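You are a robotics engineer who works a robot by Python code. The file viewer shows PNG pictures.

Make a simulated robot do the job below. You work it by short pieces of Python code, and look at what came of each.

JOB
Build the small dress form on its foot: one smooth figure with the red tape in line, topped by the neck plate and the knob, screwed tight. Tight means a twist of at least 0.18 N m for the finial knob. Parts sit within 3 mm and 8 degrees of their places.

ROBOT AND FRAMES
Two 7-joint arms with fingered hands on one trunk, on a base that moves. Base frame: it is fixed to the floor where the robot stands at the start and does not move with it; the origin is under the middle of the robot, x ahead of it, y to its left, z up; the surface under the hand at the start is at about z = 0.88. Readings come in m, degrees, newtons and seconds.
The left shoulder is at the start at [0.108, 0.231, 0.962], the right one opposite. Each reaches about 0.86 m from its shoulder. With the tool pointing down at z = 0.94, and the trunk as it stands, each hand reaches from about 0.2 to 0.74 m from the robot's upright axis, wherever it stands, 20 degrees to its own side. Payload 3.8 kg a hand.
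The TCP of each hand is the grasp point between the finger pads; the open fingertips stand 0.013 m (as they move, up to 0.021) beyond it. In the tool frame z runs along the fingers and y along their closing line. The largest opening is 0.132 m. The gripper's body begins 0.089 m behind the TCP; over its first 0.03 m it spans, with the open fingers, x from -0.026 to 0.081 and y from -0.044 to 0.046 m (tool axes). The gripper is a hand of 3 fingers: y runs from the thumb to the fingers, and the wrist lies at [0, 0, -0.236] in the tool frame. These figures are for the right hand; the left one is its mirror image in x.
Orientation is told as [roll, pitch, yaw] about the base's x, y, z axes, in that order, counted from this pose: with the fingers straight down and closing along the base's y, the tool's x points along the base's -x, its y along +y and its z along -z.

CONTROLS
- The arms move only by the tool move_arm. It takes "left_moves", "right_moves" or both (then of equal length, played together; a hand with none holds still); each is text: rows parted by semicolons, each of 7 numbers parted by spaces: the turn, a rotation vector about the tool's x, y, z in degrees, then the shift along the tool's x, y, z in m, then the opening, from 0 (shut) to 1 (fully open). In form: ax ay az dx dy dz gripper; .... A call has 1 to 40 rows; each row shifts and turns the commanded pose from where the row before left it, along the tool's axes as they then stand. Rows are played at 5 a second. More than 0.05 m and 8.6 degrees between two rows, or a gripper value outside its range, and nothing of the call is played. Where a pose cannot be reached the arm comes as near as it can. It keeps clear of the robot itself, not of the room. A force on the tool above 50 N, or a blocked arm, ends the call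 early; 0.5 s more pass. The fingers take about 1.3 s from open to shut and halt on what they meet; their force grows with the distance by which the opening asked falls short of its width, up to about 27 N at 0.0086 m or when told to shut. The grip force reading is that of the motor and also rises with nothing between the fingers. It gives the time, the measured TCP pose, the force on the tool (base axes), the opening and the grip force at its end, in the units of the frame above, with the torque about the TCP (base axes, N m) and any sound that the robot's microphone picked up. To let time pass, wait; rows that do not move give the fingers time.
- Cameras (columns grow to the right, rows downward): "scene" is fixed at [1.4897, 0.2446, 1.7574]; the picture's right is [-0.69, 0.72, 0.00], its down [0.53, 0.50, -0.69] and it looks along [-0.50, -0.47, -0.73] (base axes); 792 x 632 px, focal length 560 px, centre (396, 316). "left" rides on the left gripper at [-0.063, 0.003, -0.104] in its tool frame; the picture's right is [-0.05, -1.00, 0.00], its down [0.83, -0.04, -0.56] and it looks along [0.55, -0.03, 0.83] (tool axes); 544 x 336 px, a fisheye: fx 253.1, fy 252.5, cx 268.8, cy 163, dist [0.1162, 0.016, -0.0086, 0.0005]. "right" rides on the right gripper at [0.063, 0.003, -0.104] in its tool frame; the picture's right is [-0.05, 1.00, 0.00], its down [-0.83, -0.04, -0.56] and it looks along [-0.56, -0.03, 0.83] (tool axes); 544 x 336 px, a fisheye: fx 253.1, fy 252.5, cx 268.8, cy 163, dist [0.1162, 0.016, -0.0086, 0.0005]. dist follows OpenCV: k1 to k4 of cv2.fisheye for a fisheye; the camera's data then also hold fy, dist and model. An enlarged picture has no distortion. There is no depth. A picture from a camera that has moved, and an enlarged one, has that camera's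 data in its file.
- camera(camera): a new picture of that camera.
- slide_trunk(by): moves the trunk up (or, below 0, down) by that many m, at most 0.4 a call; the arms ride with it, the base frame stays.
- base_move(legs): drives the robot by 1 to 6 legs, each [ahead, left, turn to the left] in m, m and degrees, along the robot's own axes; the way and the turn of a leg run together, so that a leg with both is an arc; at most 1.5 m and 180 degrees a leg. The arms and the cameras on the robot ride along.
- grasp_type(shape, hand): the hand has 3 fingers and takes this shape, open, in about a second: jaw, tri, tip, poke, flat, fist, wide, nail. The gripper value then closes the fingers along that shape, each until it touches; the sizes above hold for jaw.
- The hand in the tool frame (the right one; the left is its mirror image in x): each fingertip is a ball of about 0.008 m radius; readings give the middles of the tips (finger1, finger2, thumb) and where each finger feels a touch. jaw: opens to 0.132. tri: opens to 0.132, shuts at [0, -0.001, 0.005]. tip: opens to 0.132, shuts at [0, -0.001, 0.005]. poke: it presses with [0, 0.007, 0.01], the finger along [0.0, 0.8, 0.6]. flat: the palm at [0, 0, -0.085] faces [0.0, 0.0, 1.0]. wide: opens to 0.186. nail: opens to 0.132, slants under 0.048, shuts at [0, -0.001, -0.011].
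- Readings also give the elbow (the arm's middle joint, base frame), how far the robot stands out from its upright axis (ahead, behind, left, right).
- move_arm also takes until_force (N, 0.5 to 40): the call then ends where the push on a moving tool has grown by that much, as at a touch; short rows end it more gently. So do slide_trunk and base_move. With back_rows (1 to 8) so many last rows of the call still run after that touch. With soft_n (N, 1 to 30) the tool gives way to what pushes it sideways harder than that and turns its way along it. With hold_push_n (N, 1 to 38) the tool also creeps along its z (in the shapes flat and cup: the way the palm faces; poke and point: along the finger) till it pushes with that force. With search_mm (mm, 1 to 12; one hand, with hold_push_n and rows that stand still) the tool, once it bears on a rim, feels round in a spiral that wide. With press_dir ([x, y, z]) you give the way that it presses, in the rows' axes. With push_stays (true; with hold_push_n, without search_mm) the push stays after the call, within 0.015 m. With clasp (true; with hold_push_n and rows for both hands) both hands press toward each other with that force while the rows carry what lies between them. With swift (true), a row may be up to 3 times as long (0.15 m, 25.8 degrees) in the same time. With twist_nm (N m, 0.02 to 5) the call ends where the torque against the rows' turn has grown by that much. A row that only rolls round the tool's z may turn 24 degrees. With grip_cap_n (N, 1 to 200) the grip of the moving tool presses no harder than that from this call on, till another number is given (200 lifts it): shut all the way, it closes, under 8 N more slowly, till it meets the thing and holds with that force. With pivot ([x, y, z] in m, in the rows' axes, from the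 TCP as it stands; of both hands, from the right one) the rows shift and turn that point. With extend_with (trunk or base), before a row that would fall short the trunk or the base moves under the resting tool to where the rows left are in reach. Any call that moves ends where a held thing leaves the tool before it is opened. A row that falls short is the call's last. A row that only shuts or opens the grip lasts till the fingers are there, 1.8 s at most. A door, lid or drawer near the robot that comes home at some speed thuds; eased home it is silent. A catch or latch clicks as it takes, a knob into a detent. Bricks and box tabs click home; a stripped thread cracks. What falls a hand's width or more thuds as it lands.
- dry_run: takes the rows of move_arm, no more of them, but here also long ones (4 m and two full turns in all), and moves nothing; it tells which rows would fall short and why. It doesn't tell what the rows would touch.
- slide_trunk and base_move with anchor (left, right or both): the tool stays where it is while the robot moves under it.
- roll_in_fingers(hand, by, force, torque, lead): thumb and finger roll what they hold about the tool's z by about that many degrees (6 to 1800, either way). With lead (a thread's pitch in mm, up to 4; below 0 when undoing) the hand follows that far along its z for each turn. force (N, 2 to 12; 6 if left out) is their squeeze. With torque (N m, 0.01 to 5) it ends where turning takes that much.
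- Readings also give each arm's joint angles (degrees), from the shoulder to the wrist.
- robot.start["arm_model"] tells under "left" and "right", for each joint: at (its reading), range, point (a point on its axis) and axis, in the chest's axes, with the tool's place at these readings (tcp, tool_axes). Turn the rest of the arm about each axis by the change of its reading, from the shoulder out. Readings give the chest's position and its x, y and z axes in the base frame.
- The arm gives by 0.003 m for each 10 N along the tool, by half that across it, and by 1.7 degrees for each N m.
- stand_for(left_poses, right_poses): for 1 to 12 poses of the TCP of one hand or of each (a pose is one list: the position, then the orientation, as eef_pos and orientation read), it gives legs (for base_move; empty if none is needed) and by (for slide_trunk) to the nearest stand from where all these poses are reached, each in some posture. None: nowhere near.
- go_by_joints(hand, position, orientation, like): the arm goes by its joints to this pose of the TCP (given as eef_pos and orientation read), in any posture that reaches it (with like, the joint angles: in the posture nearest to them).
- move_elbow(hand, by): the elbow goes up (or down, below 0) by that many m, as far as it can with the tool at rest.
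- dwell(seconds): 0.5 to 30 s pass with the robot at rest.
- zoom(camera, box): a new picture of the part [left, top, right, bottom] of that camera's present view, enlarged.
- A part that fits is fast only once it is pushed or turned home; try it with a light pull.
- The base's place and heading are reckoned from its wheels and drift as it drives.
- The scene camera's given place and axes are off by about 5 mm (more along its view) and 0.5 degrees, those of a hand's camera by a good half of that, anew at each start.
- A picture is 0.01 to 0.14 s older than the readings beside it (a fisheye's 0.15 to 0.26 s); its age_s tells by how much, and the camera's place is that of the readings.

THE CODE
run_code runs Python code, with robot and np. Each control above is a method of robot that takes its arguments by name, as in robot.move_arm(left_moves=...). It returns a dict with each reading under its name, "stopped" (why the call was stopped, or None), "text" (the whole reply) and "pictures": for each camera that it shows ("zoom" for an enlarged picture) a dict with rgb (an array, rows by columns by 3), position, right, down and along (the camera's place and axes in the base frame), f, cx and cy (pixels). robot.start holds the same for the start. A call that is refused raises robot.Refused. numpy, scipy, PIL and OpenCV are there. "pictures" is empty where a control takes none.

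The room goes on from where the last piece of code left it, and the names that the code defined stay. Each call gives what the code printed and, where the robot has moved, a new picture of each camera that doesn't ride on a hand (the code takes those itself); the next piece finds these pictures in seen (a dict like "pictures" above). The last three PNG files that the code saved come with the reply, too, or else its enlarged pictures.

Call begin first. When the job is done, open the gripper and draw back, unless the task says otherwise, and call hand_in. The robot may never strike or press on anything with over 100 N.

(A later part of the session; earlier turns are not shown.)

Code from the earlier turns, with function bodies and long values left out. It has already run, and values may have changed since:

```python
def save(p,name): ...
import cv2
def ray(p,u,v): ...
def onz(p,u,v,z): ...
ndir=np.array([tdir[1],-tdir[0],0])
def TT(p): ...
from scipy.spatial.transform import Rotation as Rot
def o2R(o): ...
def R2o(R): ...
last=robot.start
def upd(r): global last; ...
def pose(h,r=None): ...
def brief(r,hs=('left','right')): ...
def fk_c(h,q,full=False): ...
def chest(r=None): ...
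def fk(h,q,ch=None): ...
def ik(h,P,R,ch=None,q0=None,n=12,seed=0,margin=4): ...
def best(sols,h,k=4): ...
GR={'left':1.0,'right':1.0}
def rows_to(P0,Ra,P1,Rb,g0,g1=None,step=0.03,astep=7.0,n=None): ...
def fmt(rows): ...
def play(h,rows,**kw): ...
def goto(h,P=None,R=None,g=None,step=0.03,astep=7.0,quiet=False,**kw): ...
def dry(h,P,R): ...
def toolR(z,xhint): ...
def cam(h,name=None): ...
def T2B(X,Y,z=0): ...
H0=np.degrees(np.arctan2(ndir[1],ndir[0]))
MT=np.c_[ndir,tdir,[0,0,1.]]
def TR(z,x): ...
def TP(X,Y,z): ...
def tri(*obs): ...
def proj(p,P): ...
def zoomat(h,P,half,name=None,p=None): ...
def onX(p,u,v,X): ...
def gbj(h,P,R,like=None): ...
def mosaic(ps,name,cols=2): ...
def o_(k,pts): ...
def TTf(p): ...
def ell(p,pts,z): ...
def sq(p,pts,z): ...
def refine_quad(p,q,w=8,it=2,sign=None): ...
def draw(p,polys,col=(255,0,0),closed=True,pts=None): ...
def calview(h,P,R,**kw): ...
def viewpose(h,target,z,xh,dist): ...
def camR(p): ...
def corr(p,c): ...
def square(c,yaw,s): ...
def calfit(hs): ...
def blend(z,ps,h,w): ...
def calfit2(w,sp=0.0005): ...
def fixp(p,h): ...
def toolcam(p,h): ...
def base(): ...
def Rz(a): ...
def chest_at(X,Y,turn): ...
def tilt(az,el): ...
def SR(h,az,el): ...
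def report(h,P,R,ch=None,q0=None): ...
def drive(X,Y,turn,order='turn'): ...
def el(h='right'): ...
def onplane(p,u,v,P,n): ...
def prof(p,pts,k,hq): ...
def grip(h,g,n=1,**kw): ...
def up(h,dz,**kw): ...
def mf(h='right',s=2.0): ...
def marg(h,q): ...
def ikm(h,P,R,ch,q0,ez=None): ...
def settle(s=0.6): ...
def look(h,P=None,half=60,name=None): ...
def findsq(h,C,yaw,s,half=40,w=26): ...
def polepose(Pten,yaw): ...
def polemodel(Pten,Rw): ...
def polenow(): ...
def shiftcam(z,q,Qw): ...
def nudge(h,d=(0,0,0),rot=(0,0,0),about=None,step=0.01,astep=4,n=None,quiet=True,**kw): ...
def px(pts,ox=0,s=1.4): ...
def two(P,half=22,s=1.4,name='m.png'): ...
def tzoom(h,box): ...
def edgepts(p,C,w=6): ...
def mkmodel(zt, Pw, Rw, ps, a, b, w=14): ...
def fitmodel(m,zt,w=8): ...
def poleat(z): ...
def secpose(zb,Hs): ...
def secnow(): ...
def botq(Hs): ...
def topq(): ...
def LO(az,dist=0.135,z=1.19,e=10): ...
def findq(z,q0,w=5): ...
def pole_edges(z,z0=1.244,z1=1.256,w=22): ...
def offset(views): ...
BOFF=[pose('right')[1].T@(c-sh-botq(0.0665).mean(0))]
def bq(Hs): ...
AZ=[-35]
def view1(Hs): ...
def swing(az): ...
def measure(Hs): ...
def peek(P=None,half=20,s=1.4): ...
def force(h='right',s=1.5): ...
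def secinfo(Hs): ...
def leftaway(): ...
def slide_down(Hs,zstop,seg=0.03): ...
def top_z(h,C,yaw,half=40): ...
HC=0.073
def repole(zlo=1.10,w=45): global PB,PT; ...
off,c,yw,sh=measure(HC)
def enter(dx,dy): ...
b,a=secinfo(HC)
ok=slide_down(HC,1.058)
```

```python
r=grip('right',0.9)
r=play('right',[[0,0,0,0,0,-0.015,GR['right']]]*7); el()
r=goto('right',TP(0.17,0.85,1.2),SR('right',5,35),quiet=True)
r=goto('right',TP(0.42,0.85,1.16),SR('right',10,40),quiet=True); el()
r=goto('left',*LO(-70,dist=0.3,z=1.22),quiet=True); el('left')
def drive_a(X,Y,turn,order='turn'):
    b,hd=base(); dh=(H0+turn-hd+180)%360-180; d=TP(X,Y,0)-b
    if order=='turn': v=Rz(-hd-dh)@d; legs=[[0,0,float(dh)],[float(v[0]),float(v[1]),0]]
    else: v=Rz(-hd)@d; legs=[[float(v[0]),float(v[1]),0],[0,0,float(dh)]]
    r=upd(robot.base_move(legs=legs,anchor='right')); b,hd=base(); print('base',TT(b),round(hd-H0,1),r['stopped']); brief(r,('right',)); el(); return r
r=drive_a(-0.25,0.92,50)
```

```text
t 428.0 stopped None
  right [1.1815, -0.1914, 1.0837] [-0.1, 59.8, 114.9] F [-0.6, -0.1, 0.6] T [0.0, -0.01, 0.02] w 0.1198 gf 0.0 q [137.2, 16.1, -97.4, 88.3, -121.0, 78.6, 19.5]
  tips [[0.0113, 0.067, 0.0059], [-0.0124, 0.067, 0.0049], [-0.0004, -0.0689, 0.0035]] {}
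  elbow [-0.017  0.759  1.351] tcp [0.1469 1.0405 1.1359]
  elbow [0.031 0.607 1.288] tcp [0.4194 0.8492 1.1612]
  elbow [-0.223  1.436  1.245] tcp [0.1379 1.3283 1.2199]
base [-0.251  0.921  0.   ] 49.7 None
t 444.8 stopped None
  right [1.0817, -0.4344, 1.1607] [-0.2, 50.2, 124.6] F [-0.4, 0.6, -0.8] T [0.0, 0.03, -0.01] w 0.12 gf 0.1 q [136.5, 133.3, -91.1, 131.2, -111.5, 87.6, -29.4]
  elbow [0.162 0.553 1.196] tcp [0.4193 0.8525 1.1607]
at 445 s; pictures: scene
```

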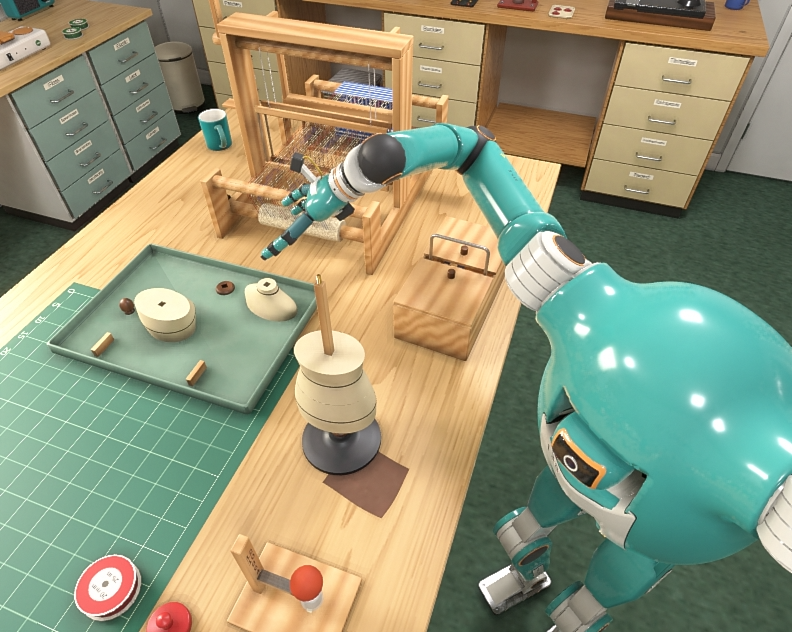

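```python
print(dry('right',TP(0.63,0.925,1.04),SR('right',-9,40)))
r=goto('right',TP(0.56,0.9,1.13),SR('right',0,40),quiet=True); el()
r=goto('right',TP(0.635,0.925,1.04),SR('right',-9,40)); el()
Pw,yw=top_z('right',TP(0.685,0.915,0.953),-9,half=50); pB=look('right',name='r.png'); zB=look('right',Pw-[0,0,.02],90,'z.png')
```

```text
every row is in reach
right fingertips at the last pose, as now bent (base frame): [[1.174, -0.626, 1.044], [1.169, -0.611, 1.027], [1.301, -0.581, 1.036]]
  elbow [0.231 0.641 1.249] tcp [0.5612 0.9018 1.1296]
t 447.6 stopped None
  right [1.2353, -0.5993, 1.0391] [-0.1, 49.8, 105.5] F [-0.4, 0.1, -0.5] T [0.0, -0.02, -0.01] w 0.12 gf 0.2 q [113.2, 94.7, -106.9, 82.9, -121.7, 63.0, -6.3]
  elbow [0.269 0.72  1.244] tcp [0.6329 0.9242 1.0391]
top [0.6861 0.9308] 0.9499 -7.3
at 448 s; pictures: scene, r.png, z.png
```

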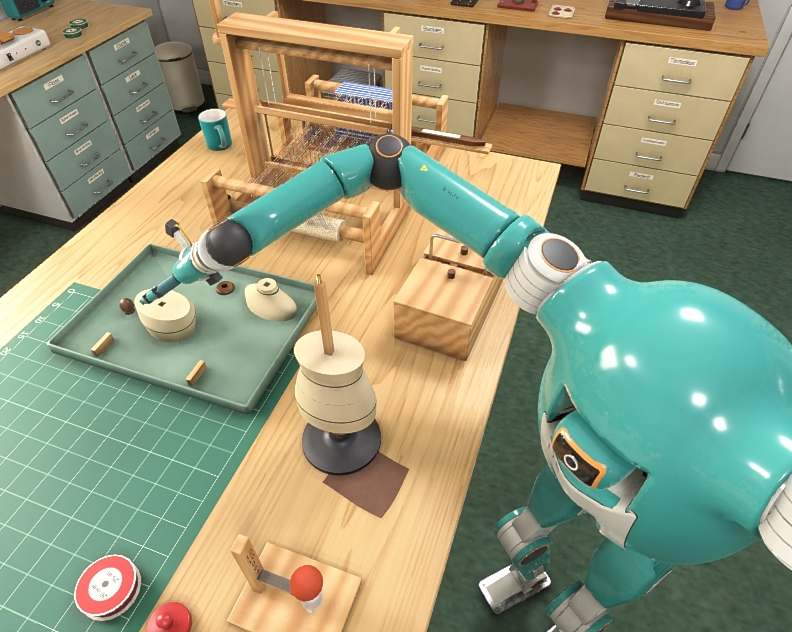

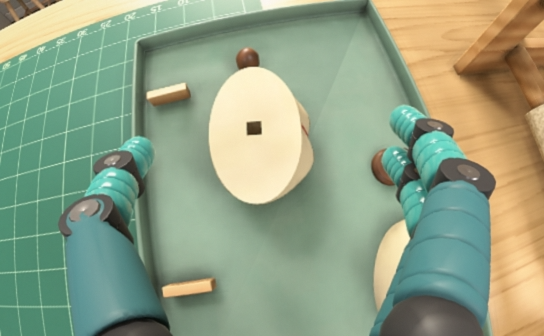

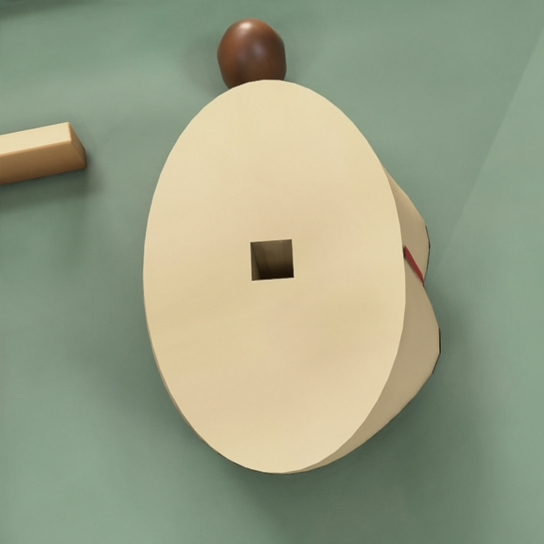

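```python
c=TTf(Pw); Rg=SR('right',yw,30); Pg=TP(c[0],c[1],0.9165)-Rg[:,2]*0.005+Rg[:,1]*0.0055
print(dry('right',Pg,Rg))
r=goto('right',Pg+[0,0,0.065]-0.01*ndir,Rg,g=0.92,quiet=True); el()
Pw,yw=top_z('right',Pw,yw,half=50)
c=TTf(Pw); Rg=SR('right',yw,30); Pg=TP(c[0],c[1],0.9165)-Rg[:,2]*0.005+Rg[:,1]*0.0055
r=goto('right',Pg,Rg,step=0.008,until_force=3); settle(); el()
look('right',name='r.png');
```

```text
every row is in reach
right fingertips at the last pose, as now bent (base frame): [[1.196, -0.675, 0.927], [1.192, -0.663, 0.907], [1.323, -0.628, 0.918]]
  elbow [0.281 0.752 1.223] tcp [0.673  0.9237 0.9848]
top [0.6866 0.9301] 0.9507 -7.0
t 452.9 stopped None
  right [1.2577, -0.6449, 0.9193] [0.4, 60.0, 107.7] F [-0.2, -1.2, -0.5] T [0.01, 0.02, -0.03] w 0.1214 gf 0.1 q [97.9, 83.0, -114.3, 71.9, -141.6, 47.3, 19.5]
  elbow [0.292 0.778 1.193] tcp [0.6835 0.926  0.9195]
at 454 s; pictures: scene, r.png
```

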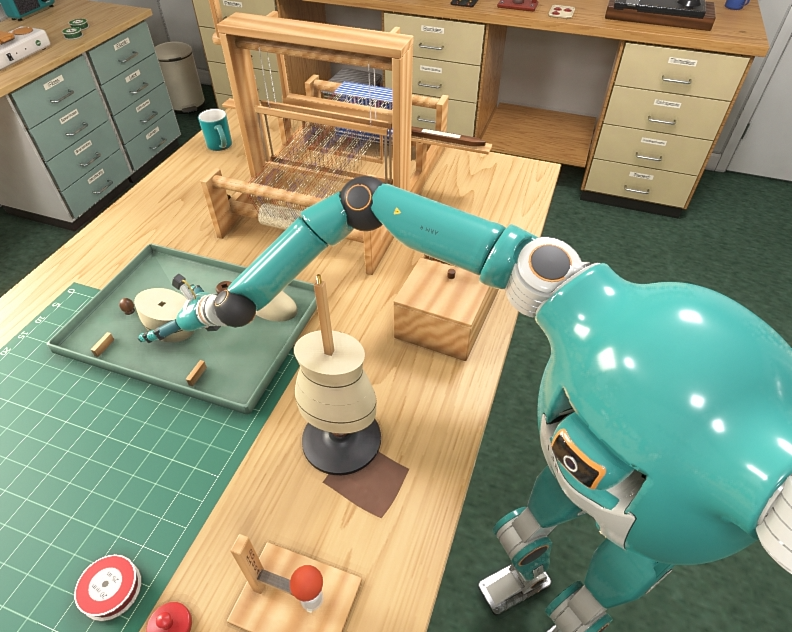

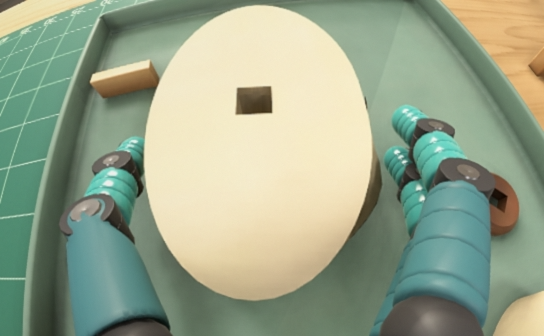

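```python
Pw,yw=top_z('right',Pw,yw)
BOX=[105,0,425,320]
zt0=toolcam(tzoom('right',BOX),'right'); mB=mkmodel(zt0,Pw,MT@Rz(yw),pose('right'),0.065,0.0395); _,_,i0=fitmodel(mB,zt0); HB=Pw[2]-0.8835
r=grip('right',0.0,grip_cap_n=15)
r=up('right',0.04,step=0.008)
SP,SRt,i1=fitmodel(mB,toolcam(tzoom('right',BOX),'right'),w=14); mosaic([i0,i1],'m.png'); print(force().round(2),last['right_touch'],HB)
```

```text
top [0.6867 0.9296] 0.9529 -7.0
hole side [0.0129 0.0129 0.013  0.013 ] dyaw -0.27
shift mm [-0. -0.  0.] rot [ 0.05 -0.   -0.03] med res 0.05
t 456.5 stopped None
  right [1.2578, -0.6447, 0.9194] [0.4, 60.0, 107.7] F [-0.1, -1.2, 0.1] T [-0.01, 0.01, -0.01] w 0.0863 gf 14.8 q [97.9, 83.0, -114.4, 71.9, -141.6, 47.3, 19.4]
  tips [[0.0117, 0.0519, 0.005], [-0.0128, 0.0496, 0.0048], [-0.0011, -0.0556, 0.0033]] {'right_touch': [[0.0106, 0.0456, 0.0066], [-0.0099, 0.0439, 0.0038], [0.0017, -0.0493, 0.0025]]}
t 457.9 stopped None
  right [1.2576, -0.6443, 0.958] [0.2, 60.0, 107.6] F [0.3, 0.5, -0.7] T [-0.01, 0.01, -0.01] w 0.0863 gf 14.7 q [102.0, 86.2, -112.9, 74.2, -138.7, 49.6, 13.1]
shift mm [-0.1  0.2  0.3] rot [ 0.05  0.19 -0.  ] med res 0.12
[ 0.31 -0.1  -0.99] [[0.011, 0.0459, 0.006], [-0.0097, 0.0442, 0.0041], [0.0006, -0.0493, 0.0019]] 0.06937098097154104
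at 460 s; pictures: scene, m.png
```

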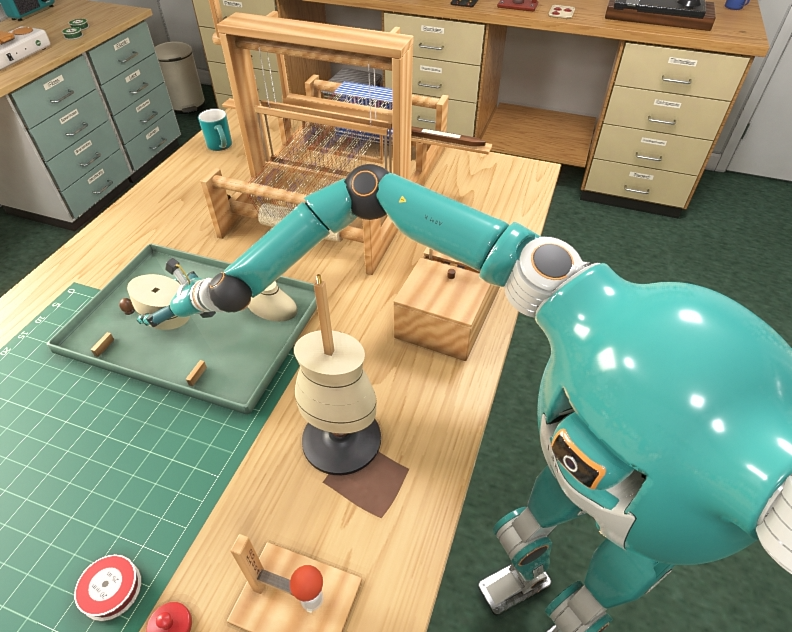

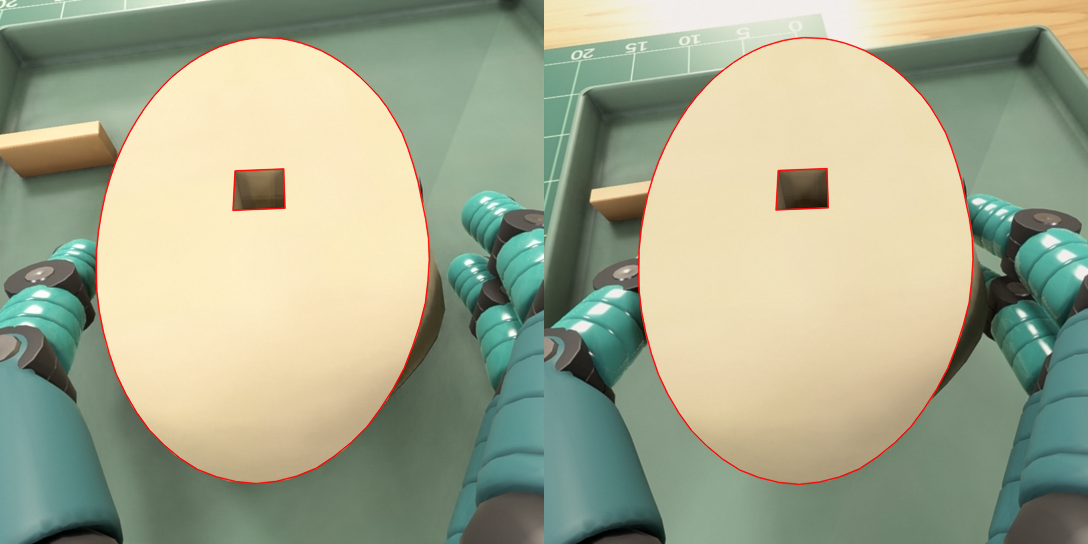

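```python
HB=0.0685
r=up('right',0.1,quiet=True)
r=goto('right',TP(0.43,0.86,1.2),SR('right',10,30),quiet=True); el()
r=drive_a(-0.322,0.9,-0.5,order='move'); el('left')
r=goto('right',TP(0.33,0.88,1.35),SR('right',0,30),quiet=True); el()
AZ[0]=-82; goto('left',*LO(-82,dist=0.2),quiet=True)
z=look('left',poleat(1.25),60); save(dict(rgb=draw(z,[proj(z,topq())])),'z.png')
```

```text
elbow [0.161 0.555 1.201] tcp [0.4287 0.8596 1.199 ]
base [-0.32   0.893  0.   ] -0.3 None
t 473.0 stopped None
  right [1.0962, -0.4387, 1.1988] [-0.5, 60.1, 124.2] F [0.1, 0.5, -0.8] T [0.03, 0.05, 0.03] w 0.0862 gf 14.8 q [128.9, 44.2, -91.4, 72.3, -112.8, 51.4, -28.8]
  elbow [0.031 0.604 1.299] tcp [0.4292 0.8639 1.1988]
  elbow [-0.223  1.443  1.243] tcp [0.1379 1.3369 1.2188]
  elbow [-0.02   0.636  1.379] tcp [0.3286 0.8809 1.349 ]
at 477 s; pictures: scene, z.png
```

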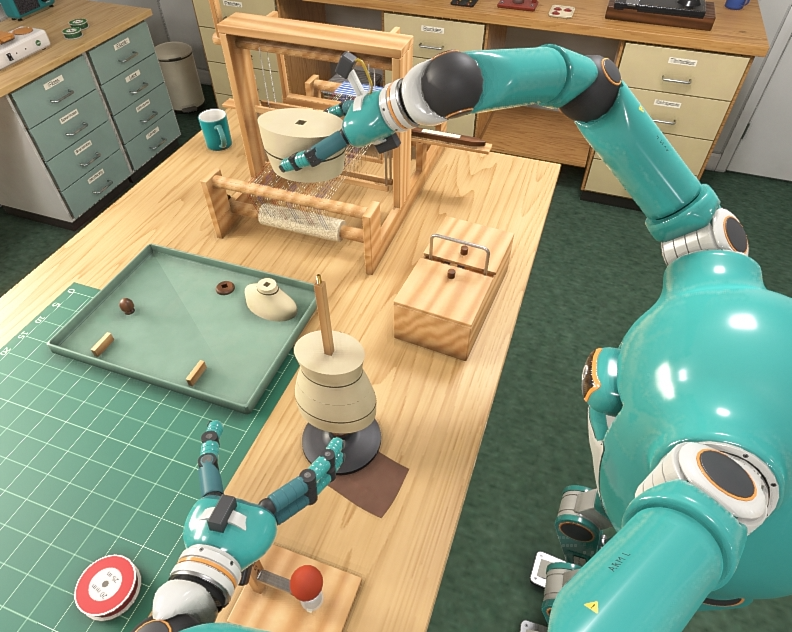

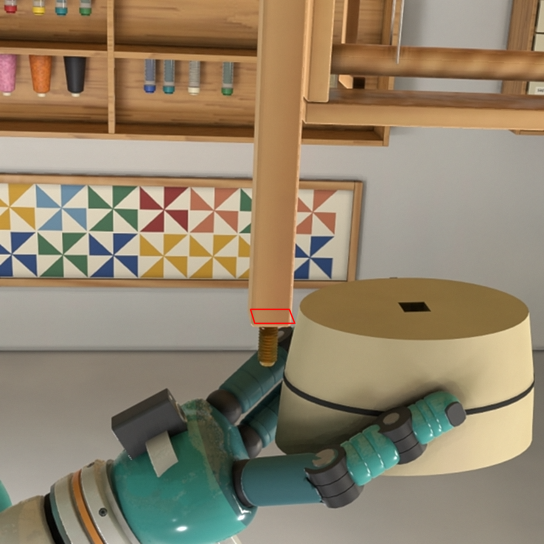

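```python
goto('left',*LO(-82),quiet=True)
nb,nt=repole(zlo=1.15,w=70)
```

```text
pole [0.2398 1.0513 1.156 ] [0.2401 1.0509 1.25  ] base [0.2392 1.0524 0.9121]
at 482 s; pictures: scene, m.png
```

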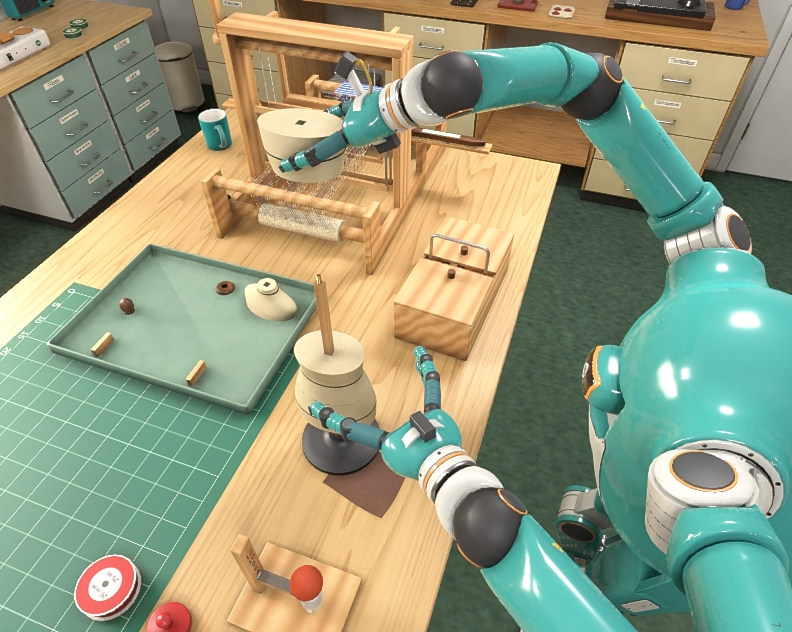

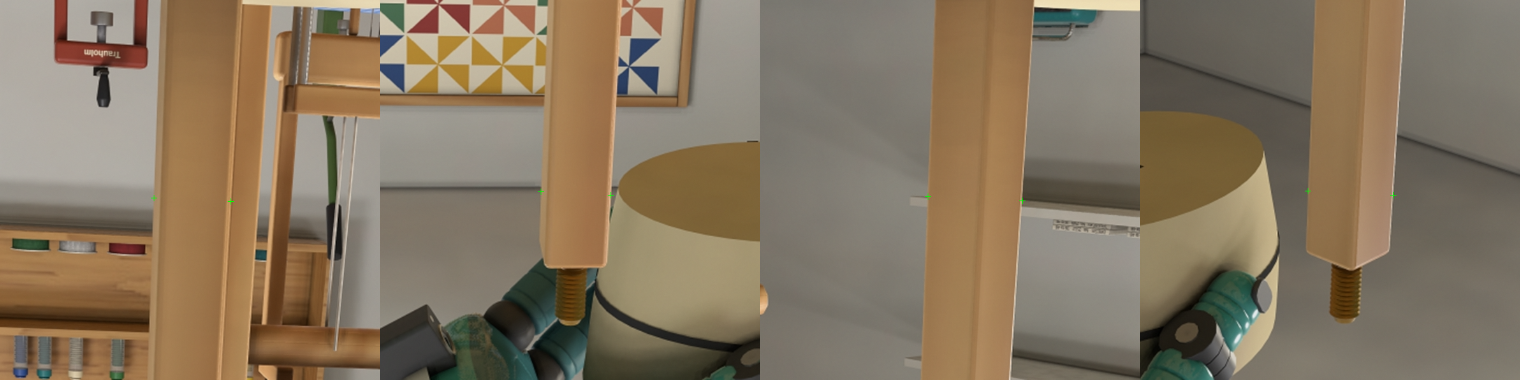

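```python
PB,PT=(nb+nt)/2,nt.copy(); PB[2]=0.9121; PYAW=0.9
def approach(m,Hs):
    global SP,SRt
    SP,SRt,i1=fitmodel(m,toolcam(tzoom('right',BOX),'right'),w=14)
    P,R=secpose(1.299,Hs)
    goto('right',TP(0.24,0.95,P[2]+0.012),R,quiet=True); goto('right',P,R,step=0.015,quiet=True); settle()
    P,R=secpose(1.287,Hs); goto('right',P,R,step=0.003,quiet=True); el()
    BOFF[0]=np.zeros(3)
    off,c,yw,sh=measure(Hs); BOFF[0]=pose('right')[1].T@(c-sh-botq(Hs).mean(0)); print(BOFF[0].round(4),secinfo(Hs)); return off,c
off,c=approach(mB,HB)
import shutil; shutil.copy('m.png','m0.png')
if np.hypot(*off[:2])<0.005 and abs(c[2]-1.287)<0.004:
    nudge('right',[-off[0]*0.8,-off[1]*0.8,-0.005],n=3)
    r=nudge('right',[0,0,1.2655-(c[2]-0.005)],step=0.002,until_force=2,quiet=False)
    z1,z2=peek(); el()
```

```text
shift mm [ 1.2 -0.1  0.6] rot [0.24 1.96 0.  ] med res 0.13
  elbow [-0.04   0.754  1.388] tcp [0.2357 1.0467 1.3216]
hole z 1.2879 off mm [-2.95  1.  ] yaw 1.1 side 0.0126 pole shift mm [-0.4  0.1  0. ]
[-0.0003 -0.001  -0.0035] (array([0.23721122, 1.05177494, 1.28787043]), array([ 0.16208173, -0.03786217,  1.0544314 ]))
  stopped: None F [-0.3  0.3 -1.4] tcp [0.2384 1.046  1.2993] None
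  elbow [-0.034  0.753  1.383] tcp [0.2383 1.0461 1.2993]
at 498 s; pictures: scene, m0.png, m.png
```

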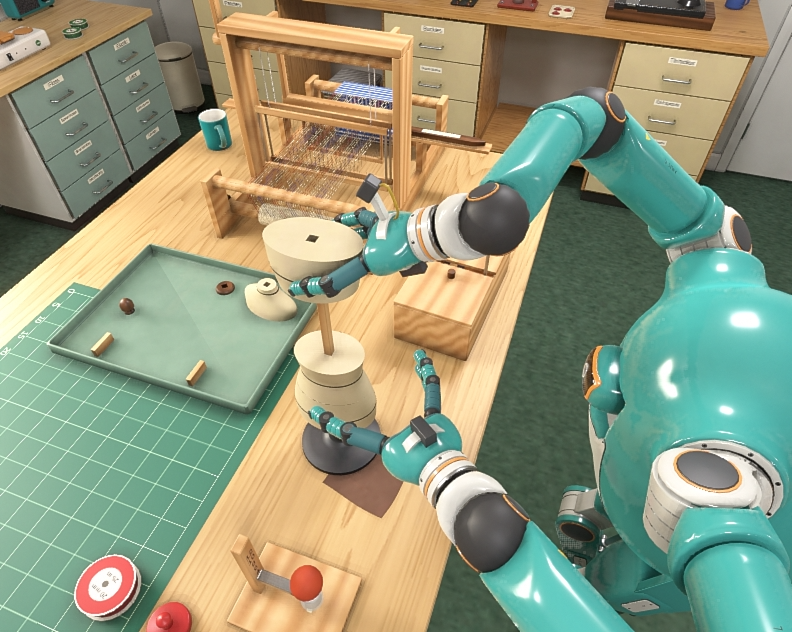

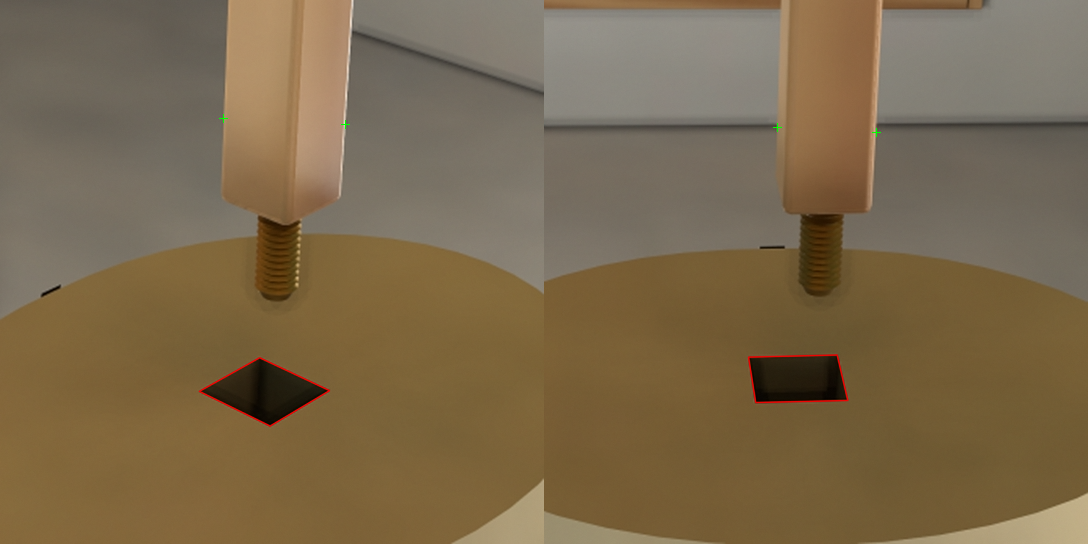

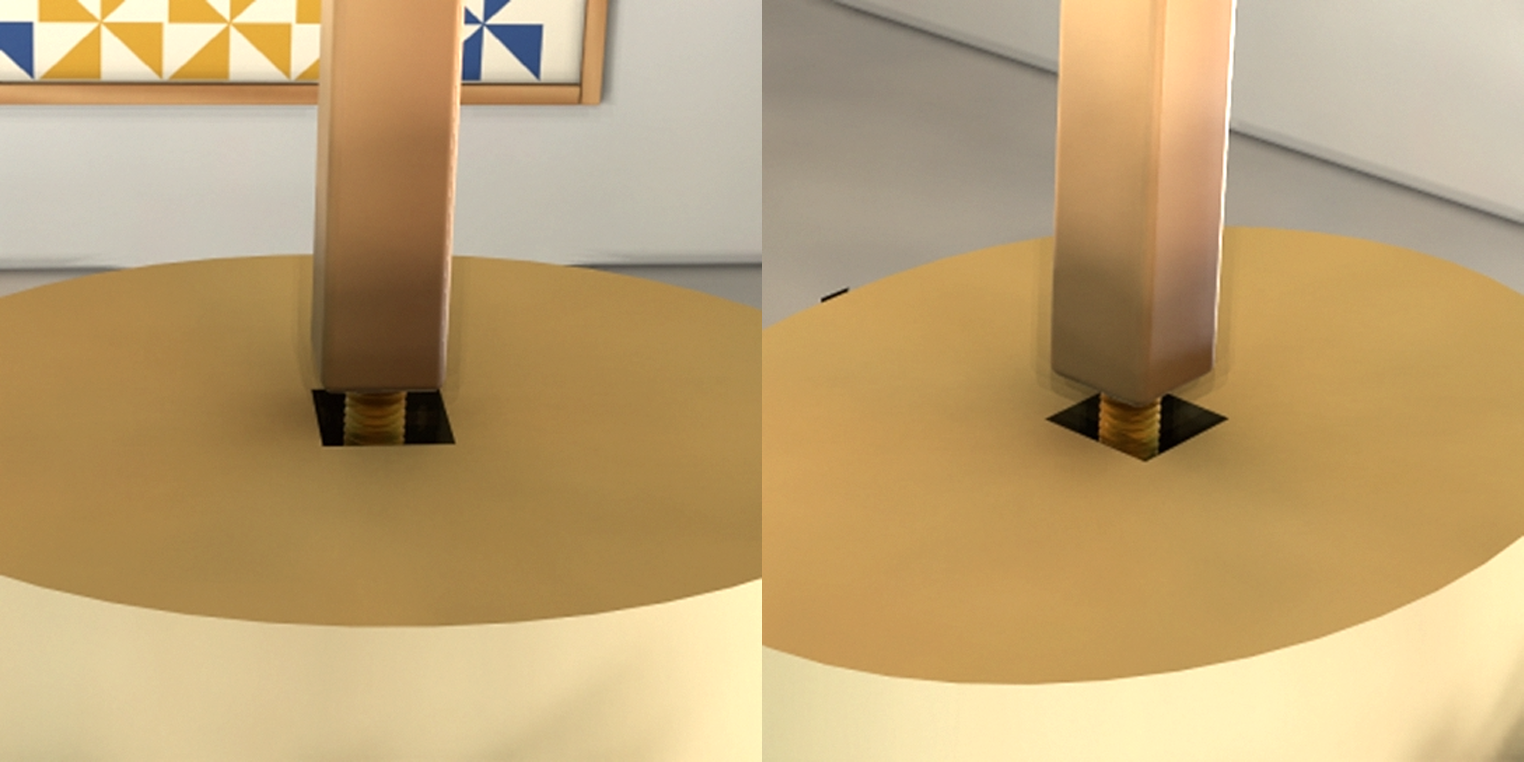

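```python
enter(-0.0008,-0.0002)
```

```text
stopped: None F [0.1 0.  0. ] tcp [0.2371 1.0462 1.2861] None
[ 0.21  0.06 -0.66]
at 504 s; pictures: scene, m.png
```

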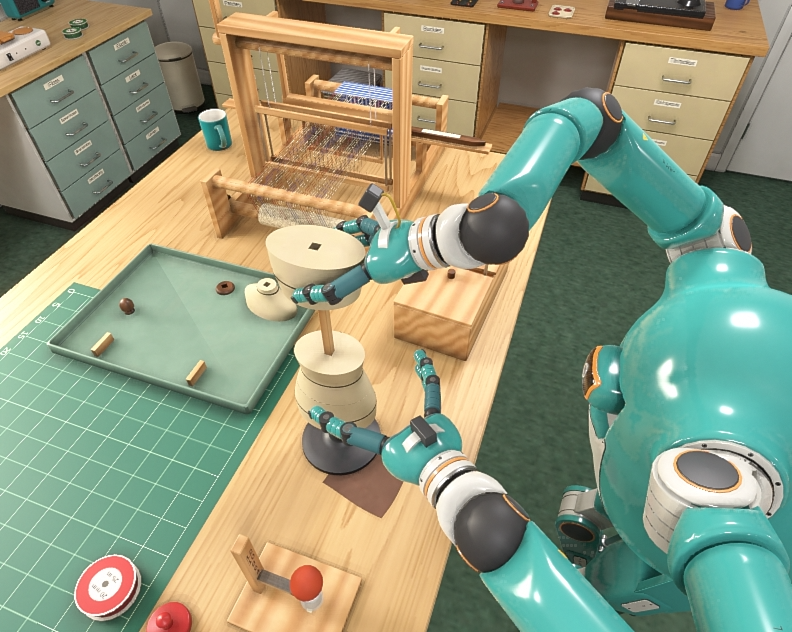

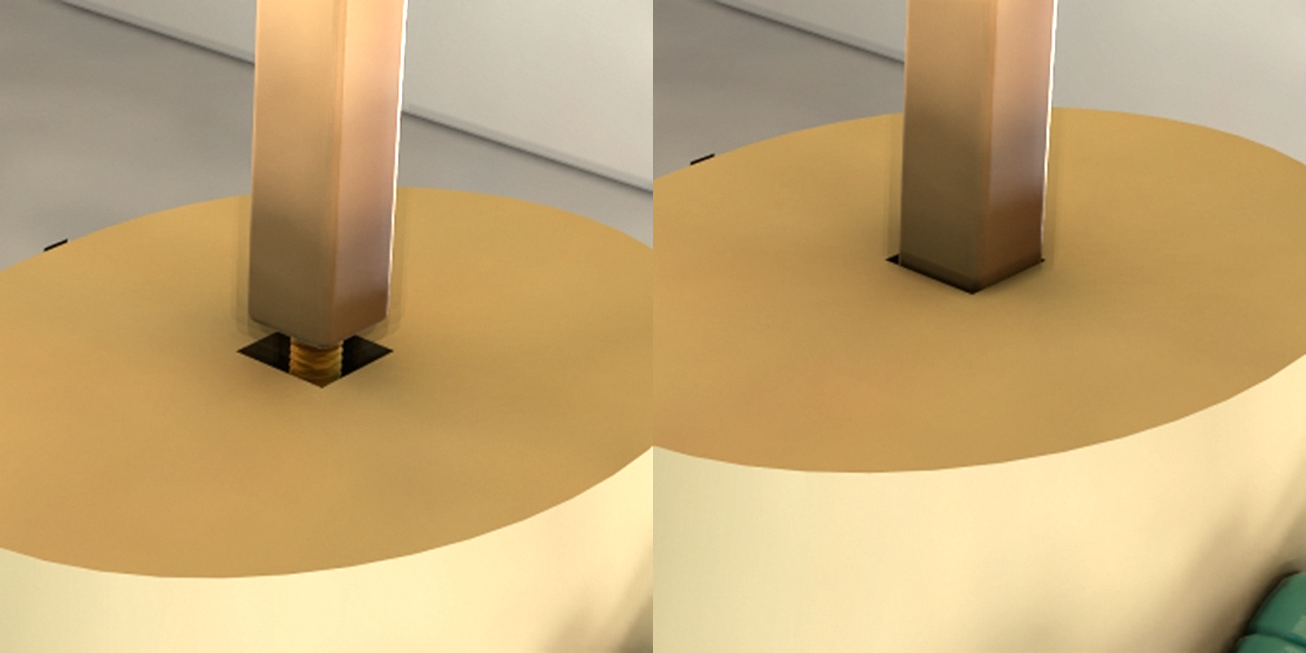

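```python
leftaway()
b0=bq(HB).mean(0); SP,SRt,i1=fitmodel(mB,toolcam(tzoom('right',BOX),'right'),w=14); BOFF[0]=pose('right')[1].T@(b0-botq(HB).mean(0))
b,a=secinfo(HB); print(b.round(4),a.round(2))
nudge('right',[0.0005,0,-0.004],rot=[-a[0],-a[1],0],about=bq(HB).mean(0),n=3,until_force=3)
ok=slide_down(HB,1.131); el()
if ok:
    r=nudge('right',[0,0,-0.018],step=0.001,until_force=3,quiet=False); print(force().round(2),secinfo(HB))
z=zoomat('scene',TP(0.235,1.045,1.12),80,'z.png')
```

```text
shift mm [ 1.6 -0.2  0.7] rot [0.47 2.53 0.05] med res 0.16
[0.2378 1.0517 1.253 ] [0.34 0.53 0.92]
[0.2367 1.051  1.2181] [-0.12  0.31  1.13] [-0.   -0.03 -0.84] [147.1, 22.1, -88.0, 80.0, -111.1, 82.0, 0.8]
[0.2383 1.0503 1.19  ] [-0.12  0.31  1.13] [-0.06  0.01 -1.01] [145.1, 21.8, -89.4, 83.3, -113.4, 81.7, 4.9]
[0.2393 1.0503 1.159 ] [-0.12  0.31  1.13] [ 0.07 -0.14 -1.01] [143.1, 21.0, -90.9, 85.9, -115.8, 81.5, 8.8]
[0.2387 1.0505 1.1307] [-0.13  0.41  1.03] [-0.64 -0.07 -0.67] [141.1, 20.0, -92.3, 87.6, -118.2, 81.2, 12.0]
  elbow [-1.000e-03  7.510e-01  1.337e+00] tcp [0.238  1.0457 1.1636]
  stopped: stopped in row 14 (right hand): the force on the tool changed by as much as was asked; the commanded pose now lies on the row's line, as far along as the tool got F [ 0.6 -0.1  1.7] tcp [0.2378 1.0461 1.1553] None
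[ 0.33 -0.25  0.98] (array([0.23855172, 1.05109234, 1.12243686]), array([-0.07626384,  0.3158993 ,  1.11803577]))
at 528 s; pictures: scene, z.png
```

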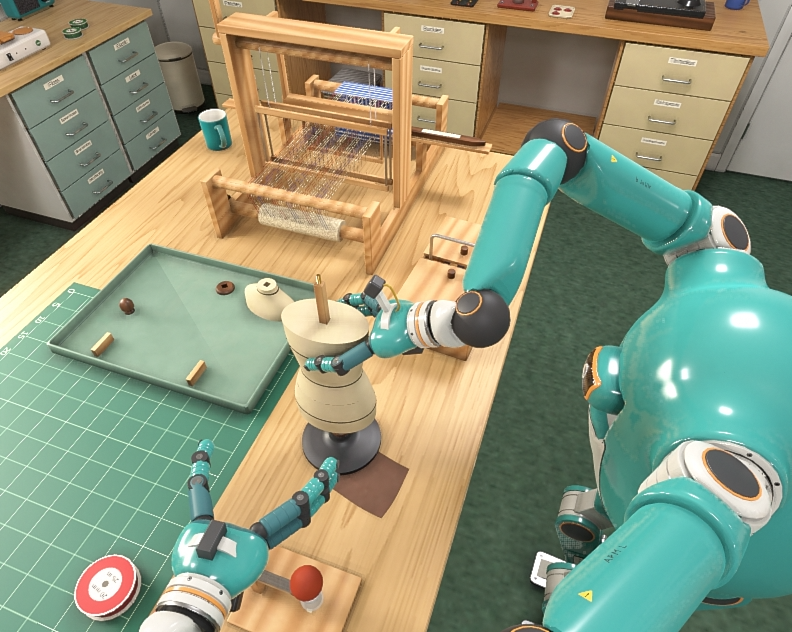

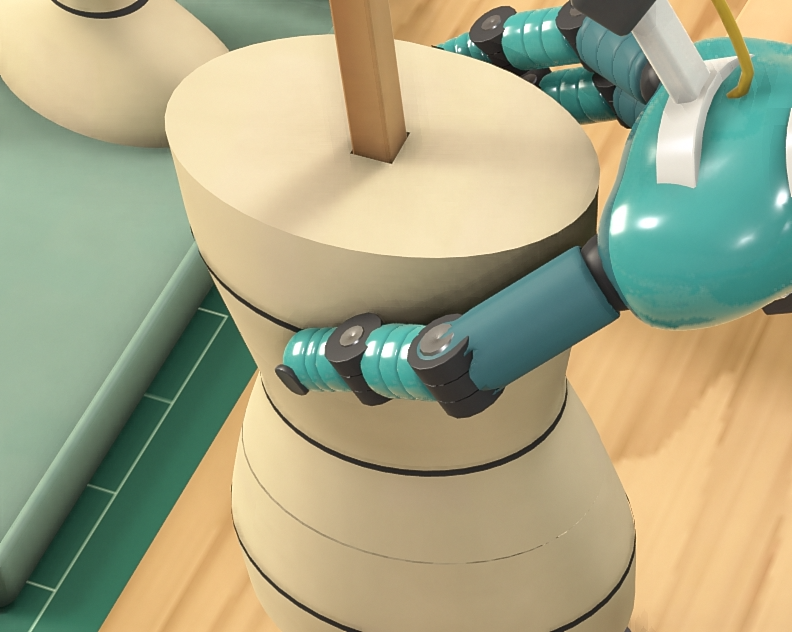

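```python
r=grip('right',0.95)
r=play('right',[[0,0,0,0,0,-0.015,GR['right']]]*7); el()
r=goto('right',TP(0.16,0.85,1.23),SR('right',5,35),quiet=True)
r=goto('right',TP(0.42,0.84,1.16),SR('right',10,40),quiet=True); el()
r=goto('left',*LO(-70,dist=0.3,z=1.22),quiet=True); el('left')
r=drive_a(-0.28,0.9,35)
print(dry('right',TP(0.46,0.81,1.02),SR('right',-10,35)))
```

```text
t 529.3 stopped None
  right [1.1832, -0.189, 1.1551] [1.6, 62.1, 117.3] F [0.6, -0.8, 0.3] T [-0.04, 0.01, -0.02] w 0.1261 gf 0.0 q [140.5, 19.8, -92.8, 88.5, -119.0, 81.3, 13.3]
  tips [[0.0114, 0.0705, 0.0048], [-0.012, 0.0714, 0.0054], [-0.0001, -0.0721, 0.0044]] {}
  elbow [-0.027  0.748  1.376] tcp [0.1429 1.0456 1.2041]
  elbow [0.034 0.597 1.283] tcp [0.4185 0.8423 1.1599]
  elbow [-0.218  1.445  1.25 ] tcp [0.1355 1.3305 1.2197]
base [-0.274  0.905  0.   ] 35.0 None
t 543.5 stopped None
  right [1.0704, -0.4399, 1.1593] [0.6, 50.1, 124.8] F [-0.3, 0.2, -0.3] T [-0.05, -0.01, 0.0] w 0.1262 gf 0.0 q [120.9, 106.0, -86.3, 117.8, -112.6, 74.4, -23.3]
  elbow [0.127 0.536 1.266] tcp [0.4196 0.8399 1.1593]
every row is in reach
right fingertips at the last pose, as now bent (base frame): [[0.993, -0.517, 1.028], [0.99, -0.503, 1.008], [1.13, -0.474, 1.019]]
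at 543 s; pictures: scene
```

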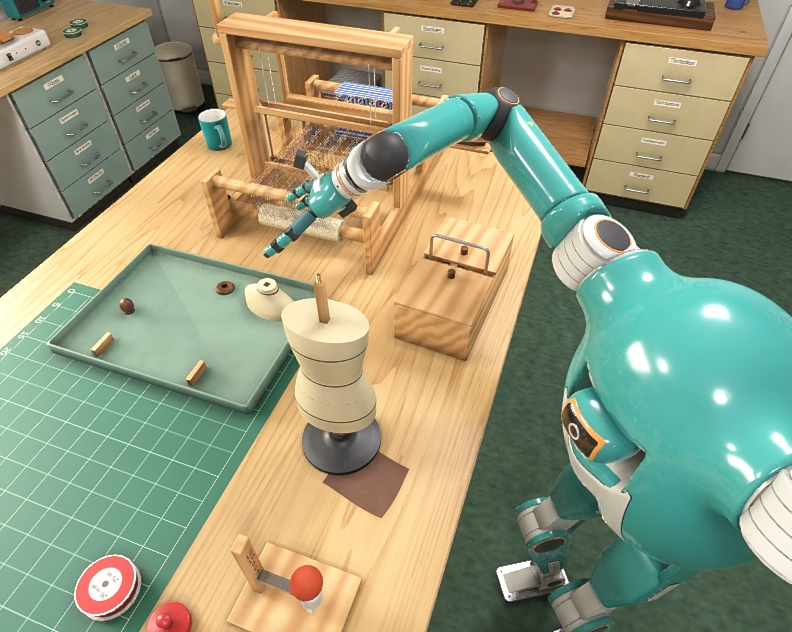

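```python
r=goto('right',TP(0.49,0.8,1.03),SR('right',-12,50),quiet=True); el()
Pw,yw=top_z('right',TP(0.515,0.80,0.949),-12,half=50); zD=look('right',Pw-[0,0,.03],90,'z.png')
print(dry('right',TP(0.43,0.82,0.985),SR('right',-11,20)))
r=goto('right',TP(0.43,0.82,0.985),SR('right',-11,20),quiet=True); el()
zD2=look('right',Pw-[0,0,.03],70,'z2.png')
```

```text
elbow [0.176 0.587 1.246] tcp [0.4877 0.8001 1.0334]
top [0.5165 0.8   ] 0.9459 -11.3
every row is in reach
right fingertips at the last pose, as now bent (base frame): [[0.991, -0.484, 0.992], [0.989, -0.476, 0.97], [1.129, -0.447, 0.982]]
  elbow [0.19  0.603 1.212] tcp [0.4311 0.8222 0.984 ]
at 548 s; pictures: scene, z.png, z2.png
```

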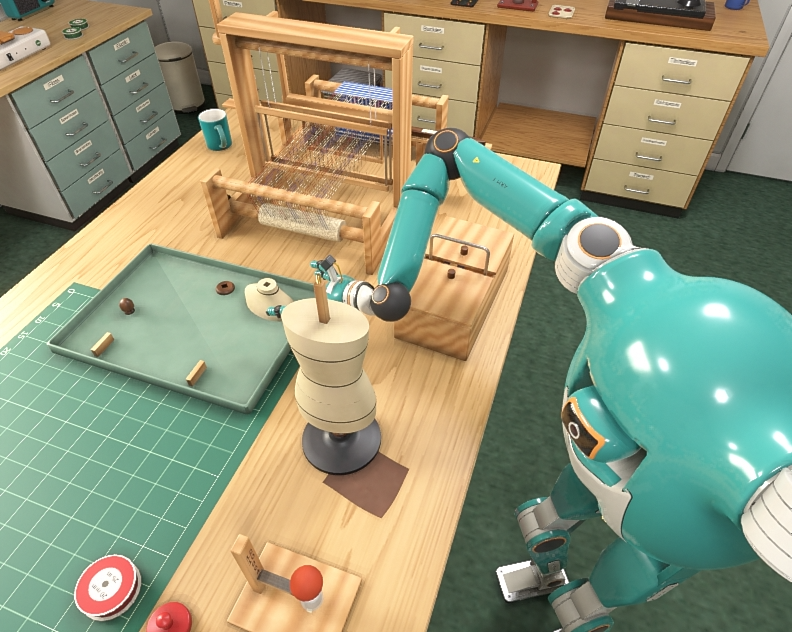

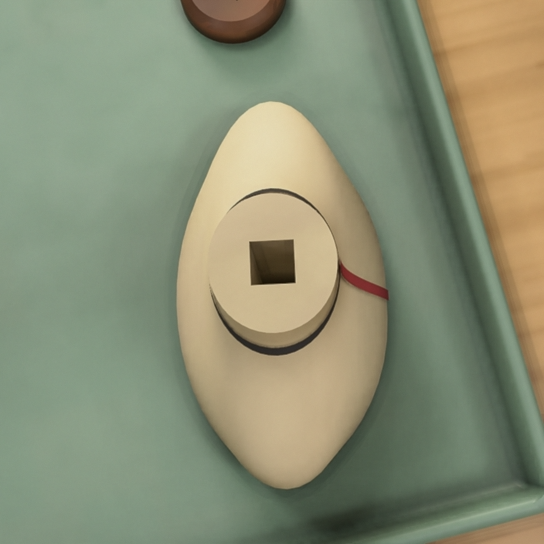

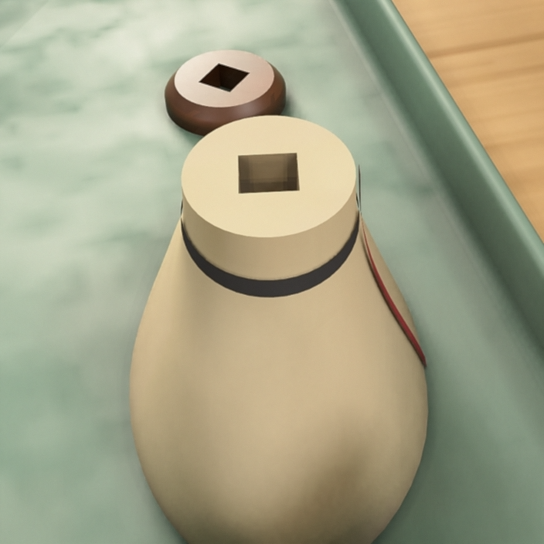

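```python
r=goto('right',TP(0.49,0.81,1.06),SR('right',-12,55),quiet=True); el()
print(last['trunk travel left (down, up)'])
def chest_up(X,Y,turn):
    a=np.radians(13.5); return TP(X,Y,0)+Rz(H0+turn)@[0.0,0,1.185],Rz(H0+turn)@Rot.from_euler('y',a).as_matrix()
for st in [(-0.32,0.9,0),(-0.26,0.9,0),(-0.26,1.05,0),(-0.3,0.9,20),(-0.25,1.1,0)]:
    for f in (chest_at,chest_up):
        ch=f(*st);print(st,f.__name__)
        for e,zz in ((90,1.25),(90,1.36),(78,1.36)):
            q,er,pts=ikm('right',TP(0.24,1.05,zz),SR('right',0,e),ch,np.array([150,50,-90,70,-60,90,-40.])); print('   ',e,zz,round(er,3),q.round(0),round(marg('right',q)),TT(pts[3]))
```

```text
elbow [0.177 0.599 1.254] tcp [0.4909 0.8096 1.0603]
[-0.443, 0.038]
(-0.32, 0.9, 0) chest_at
    90 1.25 0.046 [145.   5. -91.  12. -57.  97. -48.] 10 [-0.04   0.838  1.327]
    90 1.36 0.077 [153.   9. -88.  11. -59.  93. -48.] 9 [-0.063  0.823  1.37 ]
    78 1.36 0.056 [154.   7. -86.  11. -67.  92. -49.] 9 [-0.071  0.834  1.369]
(-0.32, 0.9, 0) chest_up
    90 1.25 0.042 [140.   3. -94.  12. -55.  95. -49.] 10 [-0.042  0.84   1.347]
    90 1.36 0.069 [147.   7. -87.  11. -60.  93. -49.] 9 [-0.064  0.826  1.392]
    78 1.36 0.049 [148.   5. -87.  12. -66.  92. -49.] 10 [-0.072  0.838  1.392]
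(-0.26, 0.9, 0) chest_at
    90 1.25 0.024 [148.   3. -94.  12. -51. 106. -45.] 9 [0.007 0.849 1.334]
    90 1.36 0.058 [156.   8. -87.  11. -56. 103. -45.] 9 [-0.018  0.831  1.379]
    78 1.36 0.038 [157.   6. -88.  12. -62. 102. -46.] 10 [-0.029  0.842  1.379]
(-0.26, 0.9, 0) chest_up
    90 1.25 0.019 [ 143.    1. -100.   13.  -45.  103.  -45.] 11 [0.005 0.851 1.355]
    90 1.36 0.049 [150.   6. -91.  12. -52. 102. -46.] 10 [-0.018  0.835  1.402]
    78 1.36 0.03 [152.   4. -92.  12. -58. 101. -46.] 10 [-0.028  0.846  1.402]
(-0.26, 1.05, 0) chest_at
    90 1.25 0.0 [ 151.   29. -107.   46.  -40.  104.  -45.] 11 [0.026 0.863 1.391]
    90 1.36 0.023 [ 158.   19. -129.   18.  -22.  114.  -59.] 1 [-0.003  0.917  1.403]
    78 1.36 0.002 [ 158.   21. -108.   23.  -46.  113.  -55.] 2 [-0.006  0.912  1.408]
(-0.26, 1.05, 0) chest_up
    90 1.25 0.0 [ 145.   30. -108.   52.  -40.   98.  -44.] 17 [0.024 0.853 1.421]
    90 1.36 0.013 [ 151.   18. -123.   18.  -27.  114.  -58.] 1 [0.002 0.92  1.424]
    78 1.36 0.0 [ 154.   27. -107.   38.  -45.  104.  -49.] 11 [-0.012  0.878  1.452]
(-0.3, 0.9, 20) chest_at
    90 1.25 0.002 [ 144.   22. -110.   20.  -45.  112.  -41.] 3 [0.046 0.861 1.35 ]
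    90 1.36 0.038 [151.  23. -99.  12. -56. 113. -44.] 2 [0.014 0.857 1.386]
    78 1.36 0.018 [ 153.   20. -106.   12.  -56.  111.  -46.] 4 [0.003 0.868 1.387]
(-0.3, 0.9, 20) chest_up
    90 1.25 0.001 [ 139.   24. -110.   29.  -43.  106.  -38.] 9 [0.048 0.842 1.384]
    90 1.36 0.029 [ 145.   21. -101.   12.  -54.  112.  -45.] 3 [0.015 0.86  1.407]
    78 1.36 0.01 [ 147.   19. -108.   13.  -54.  110.  -45.] 5 [0.005 0.868 1.41 ]
(-0.25, 1.1, 0) chest_at
    90 1.25 0.0 [ 151.   40. -104.   59.  -44.  103.  -43.] 12 [0.031 0.853 1.4  ]
    90 1.36 0.012 [ 162.   25. -138.   27.  -17.  114.  -63.] 1 [-0.004  0.935  1.423]
    78 1.36 0.0 [ 159.   35. -103.   43.  -49.  109.  -49.] 6 [-0.002  0.887  1.43 ]
(-0.25, 1.1, 0) chest_up
    90 1.25 0.0 [ 146.   40. -107.   64.  -43.   96.  -43.] 19 [0.026 0.848 1.432]
    90 1.36 0.003 [ 153.   26. -122.   29.  -29.  114.  -59.] 1 [0.006 0.926 1.445]
    78 1.36 0.0 [ 153.   39. -102.   53.  -50.  103.  -45.] 12 [-0.005  0.864  1.462]
at 549 s; pictures: scene
```

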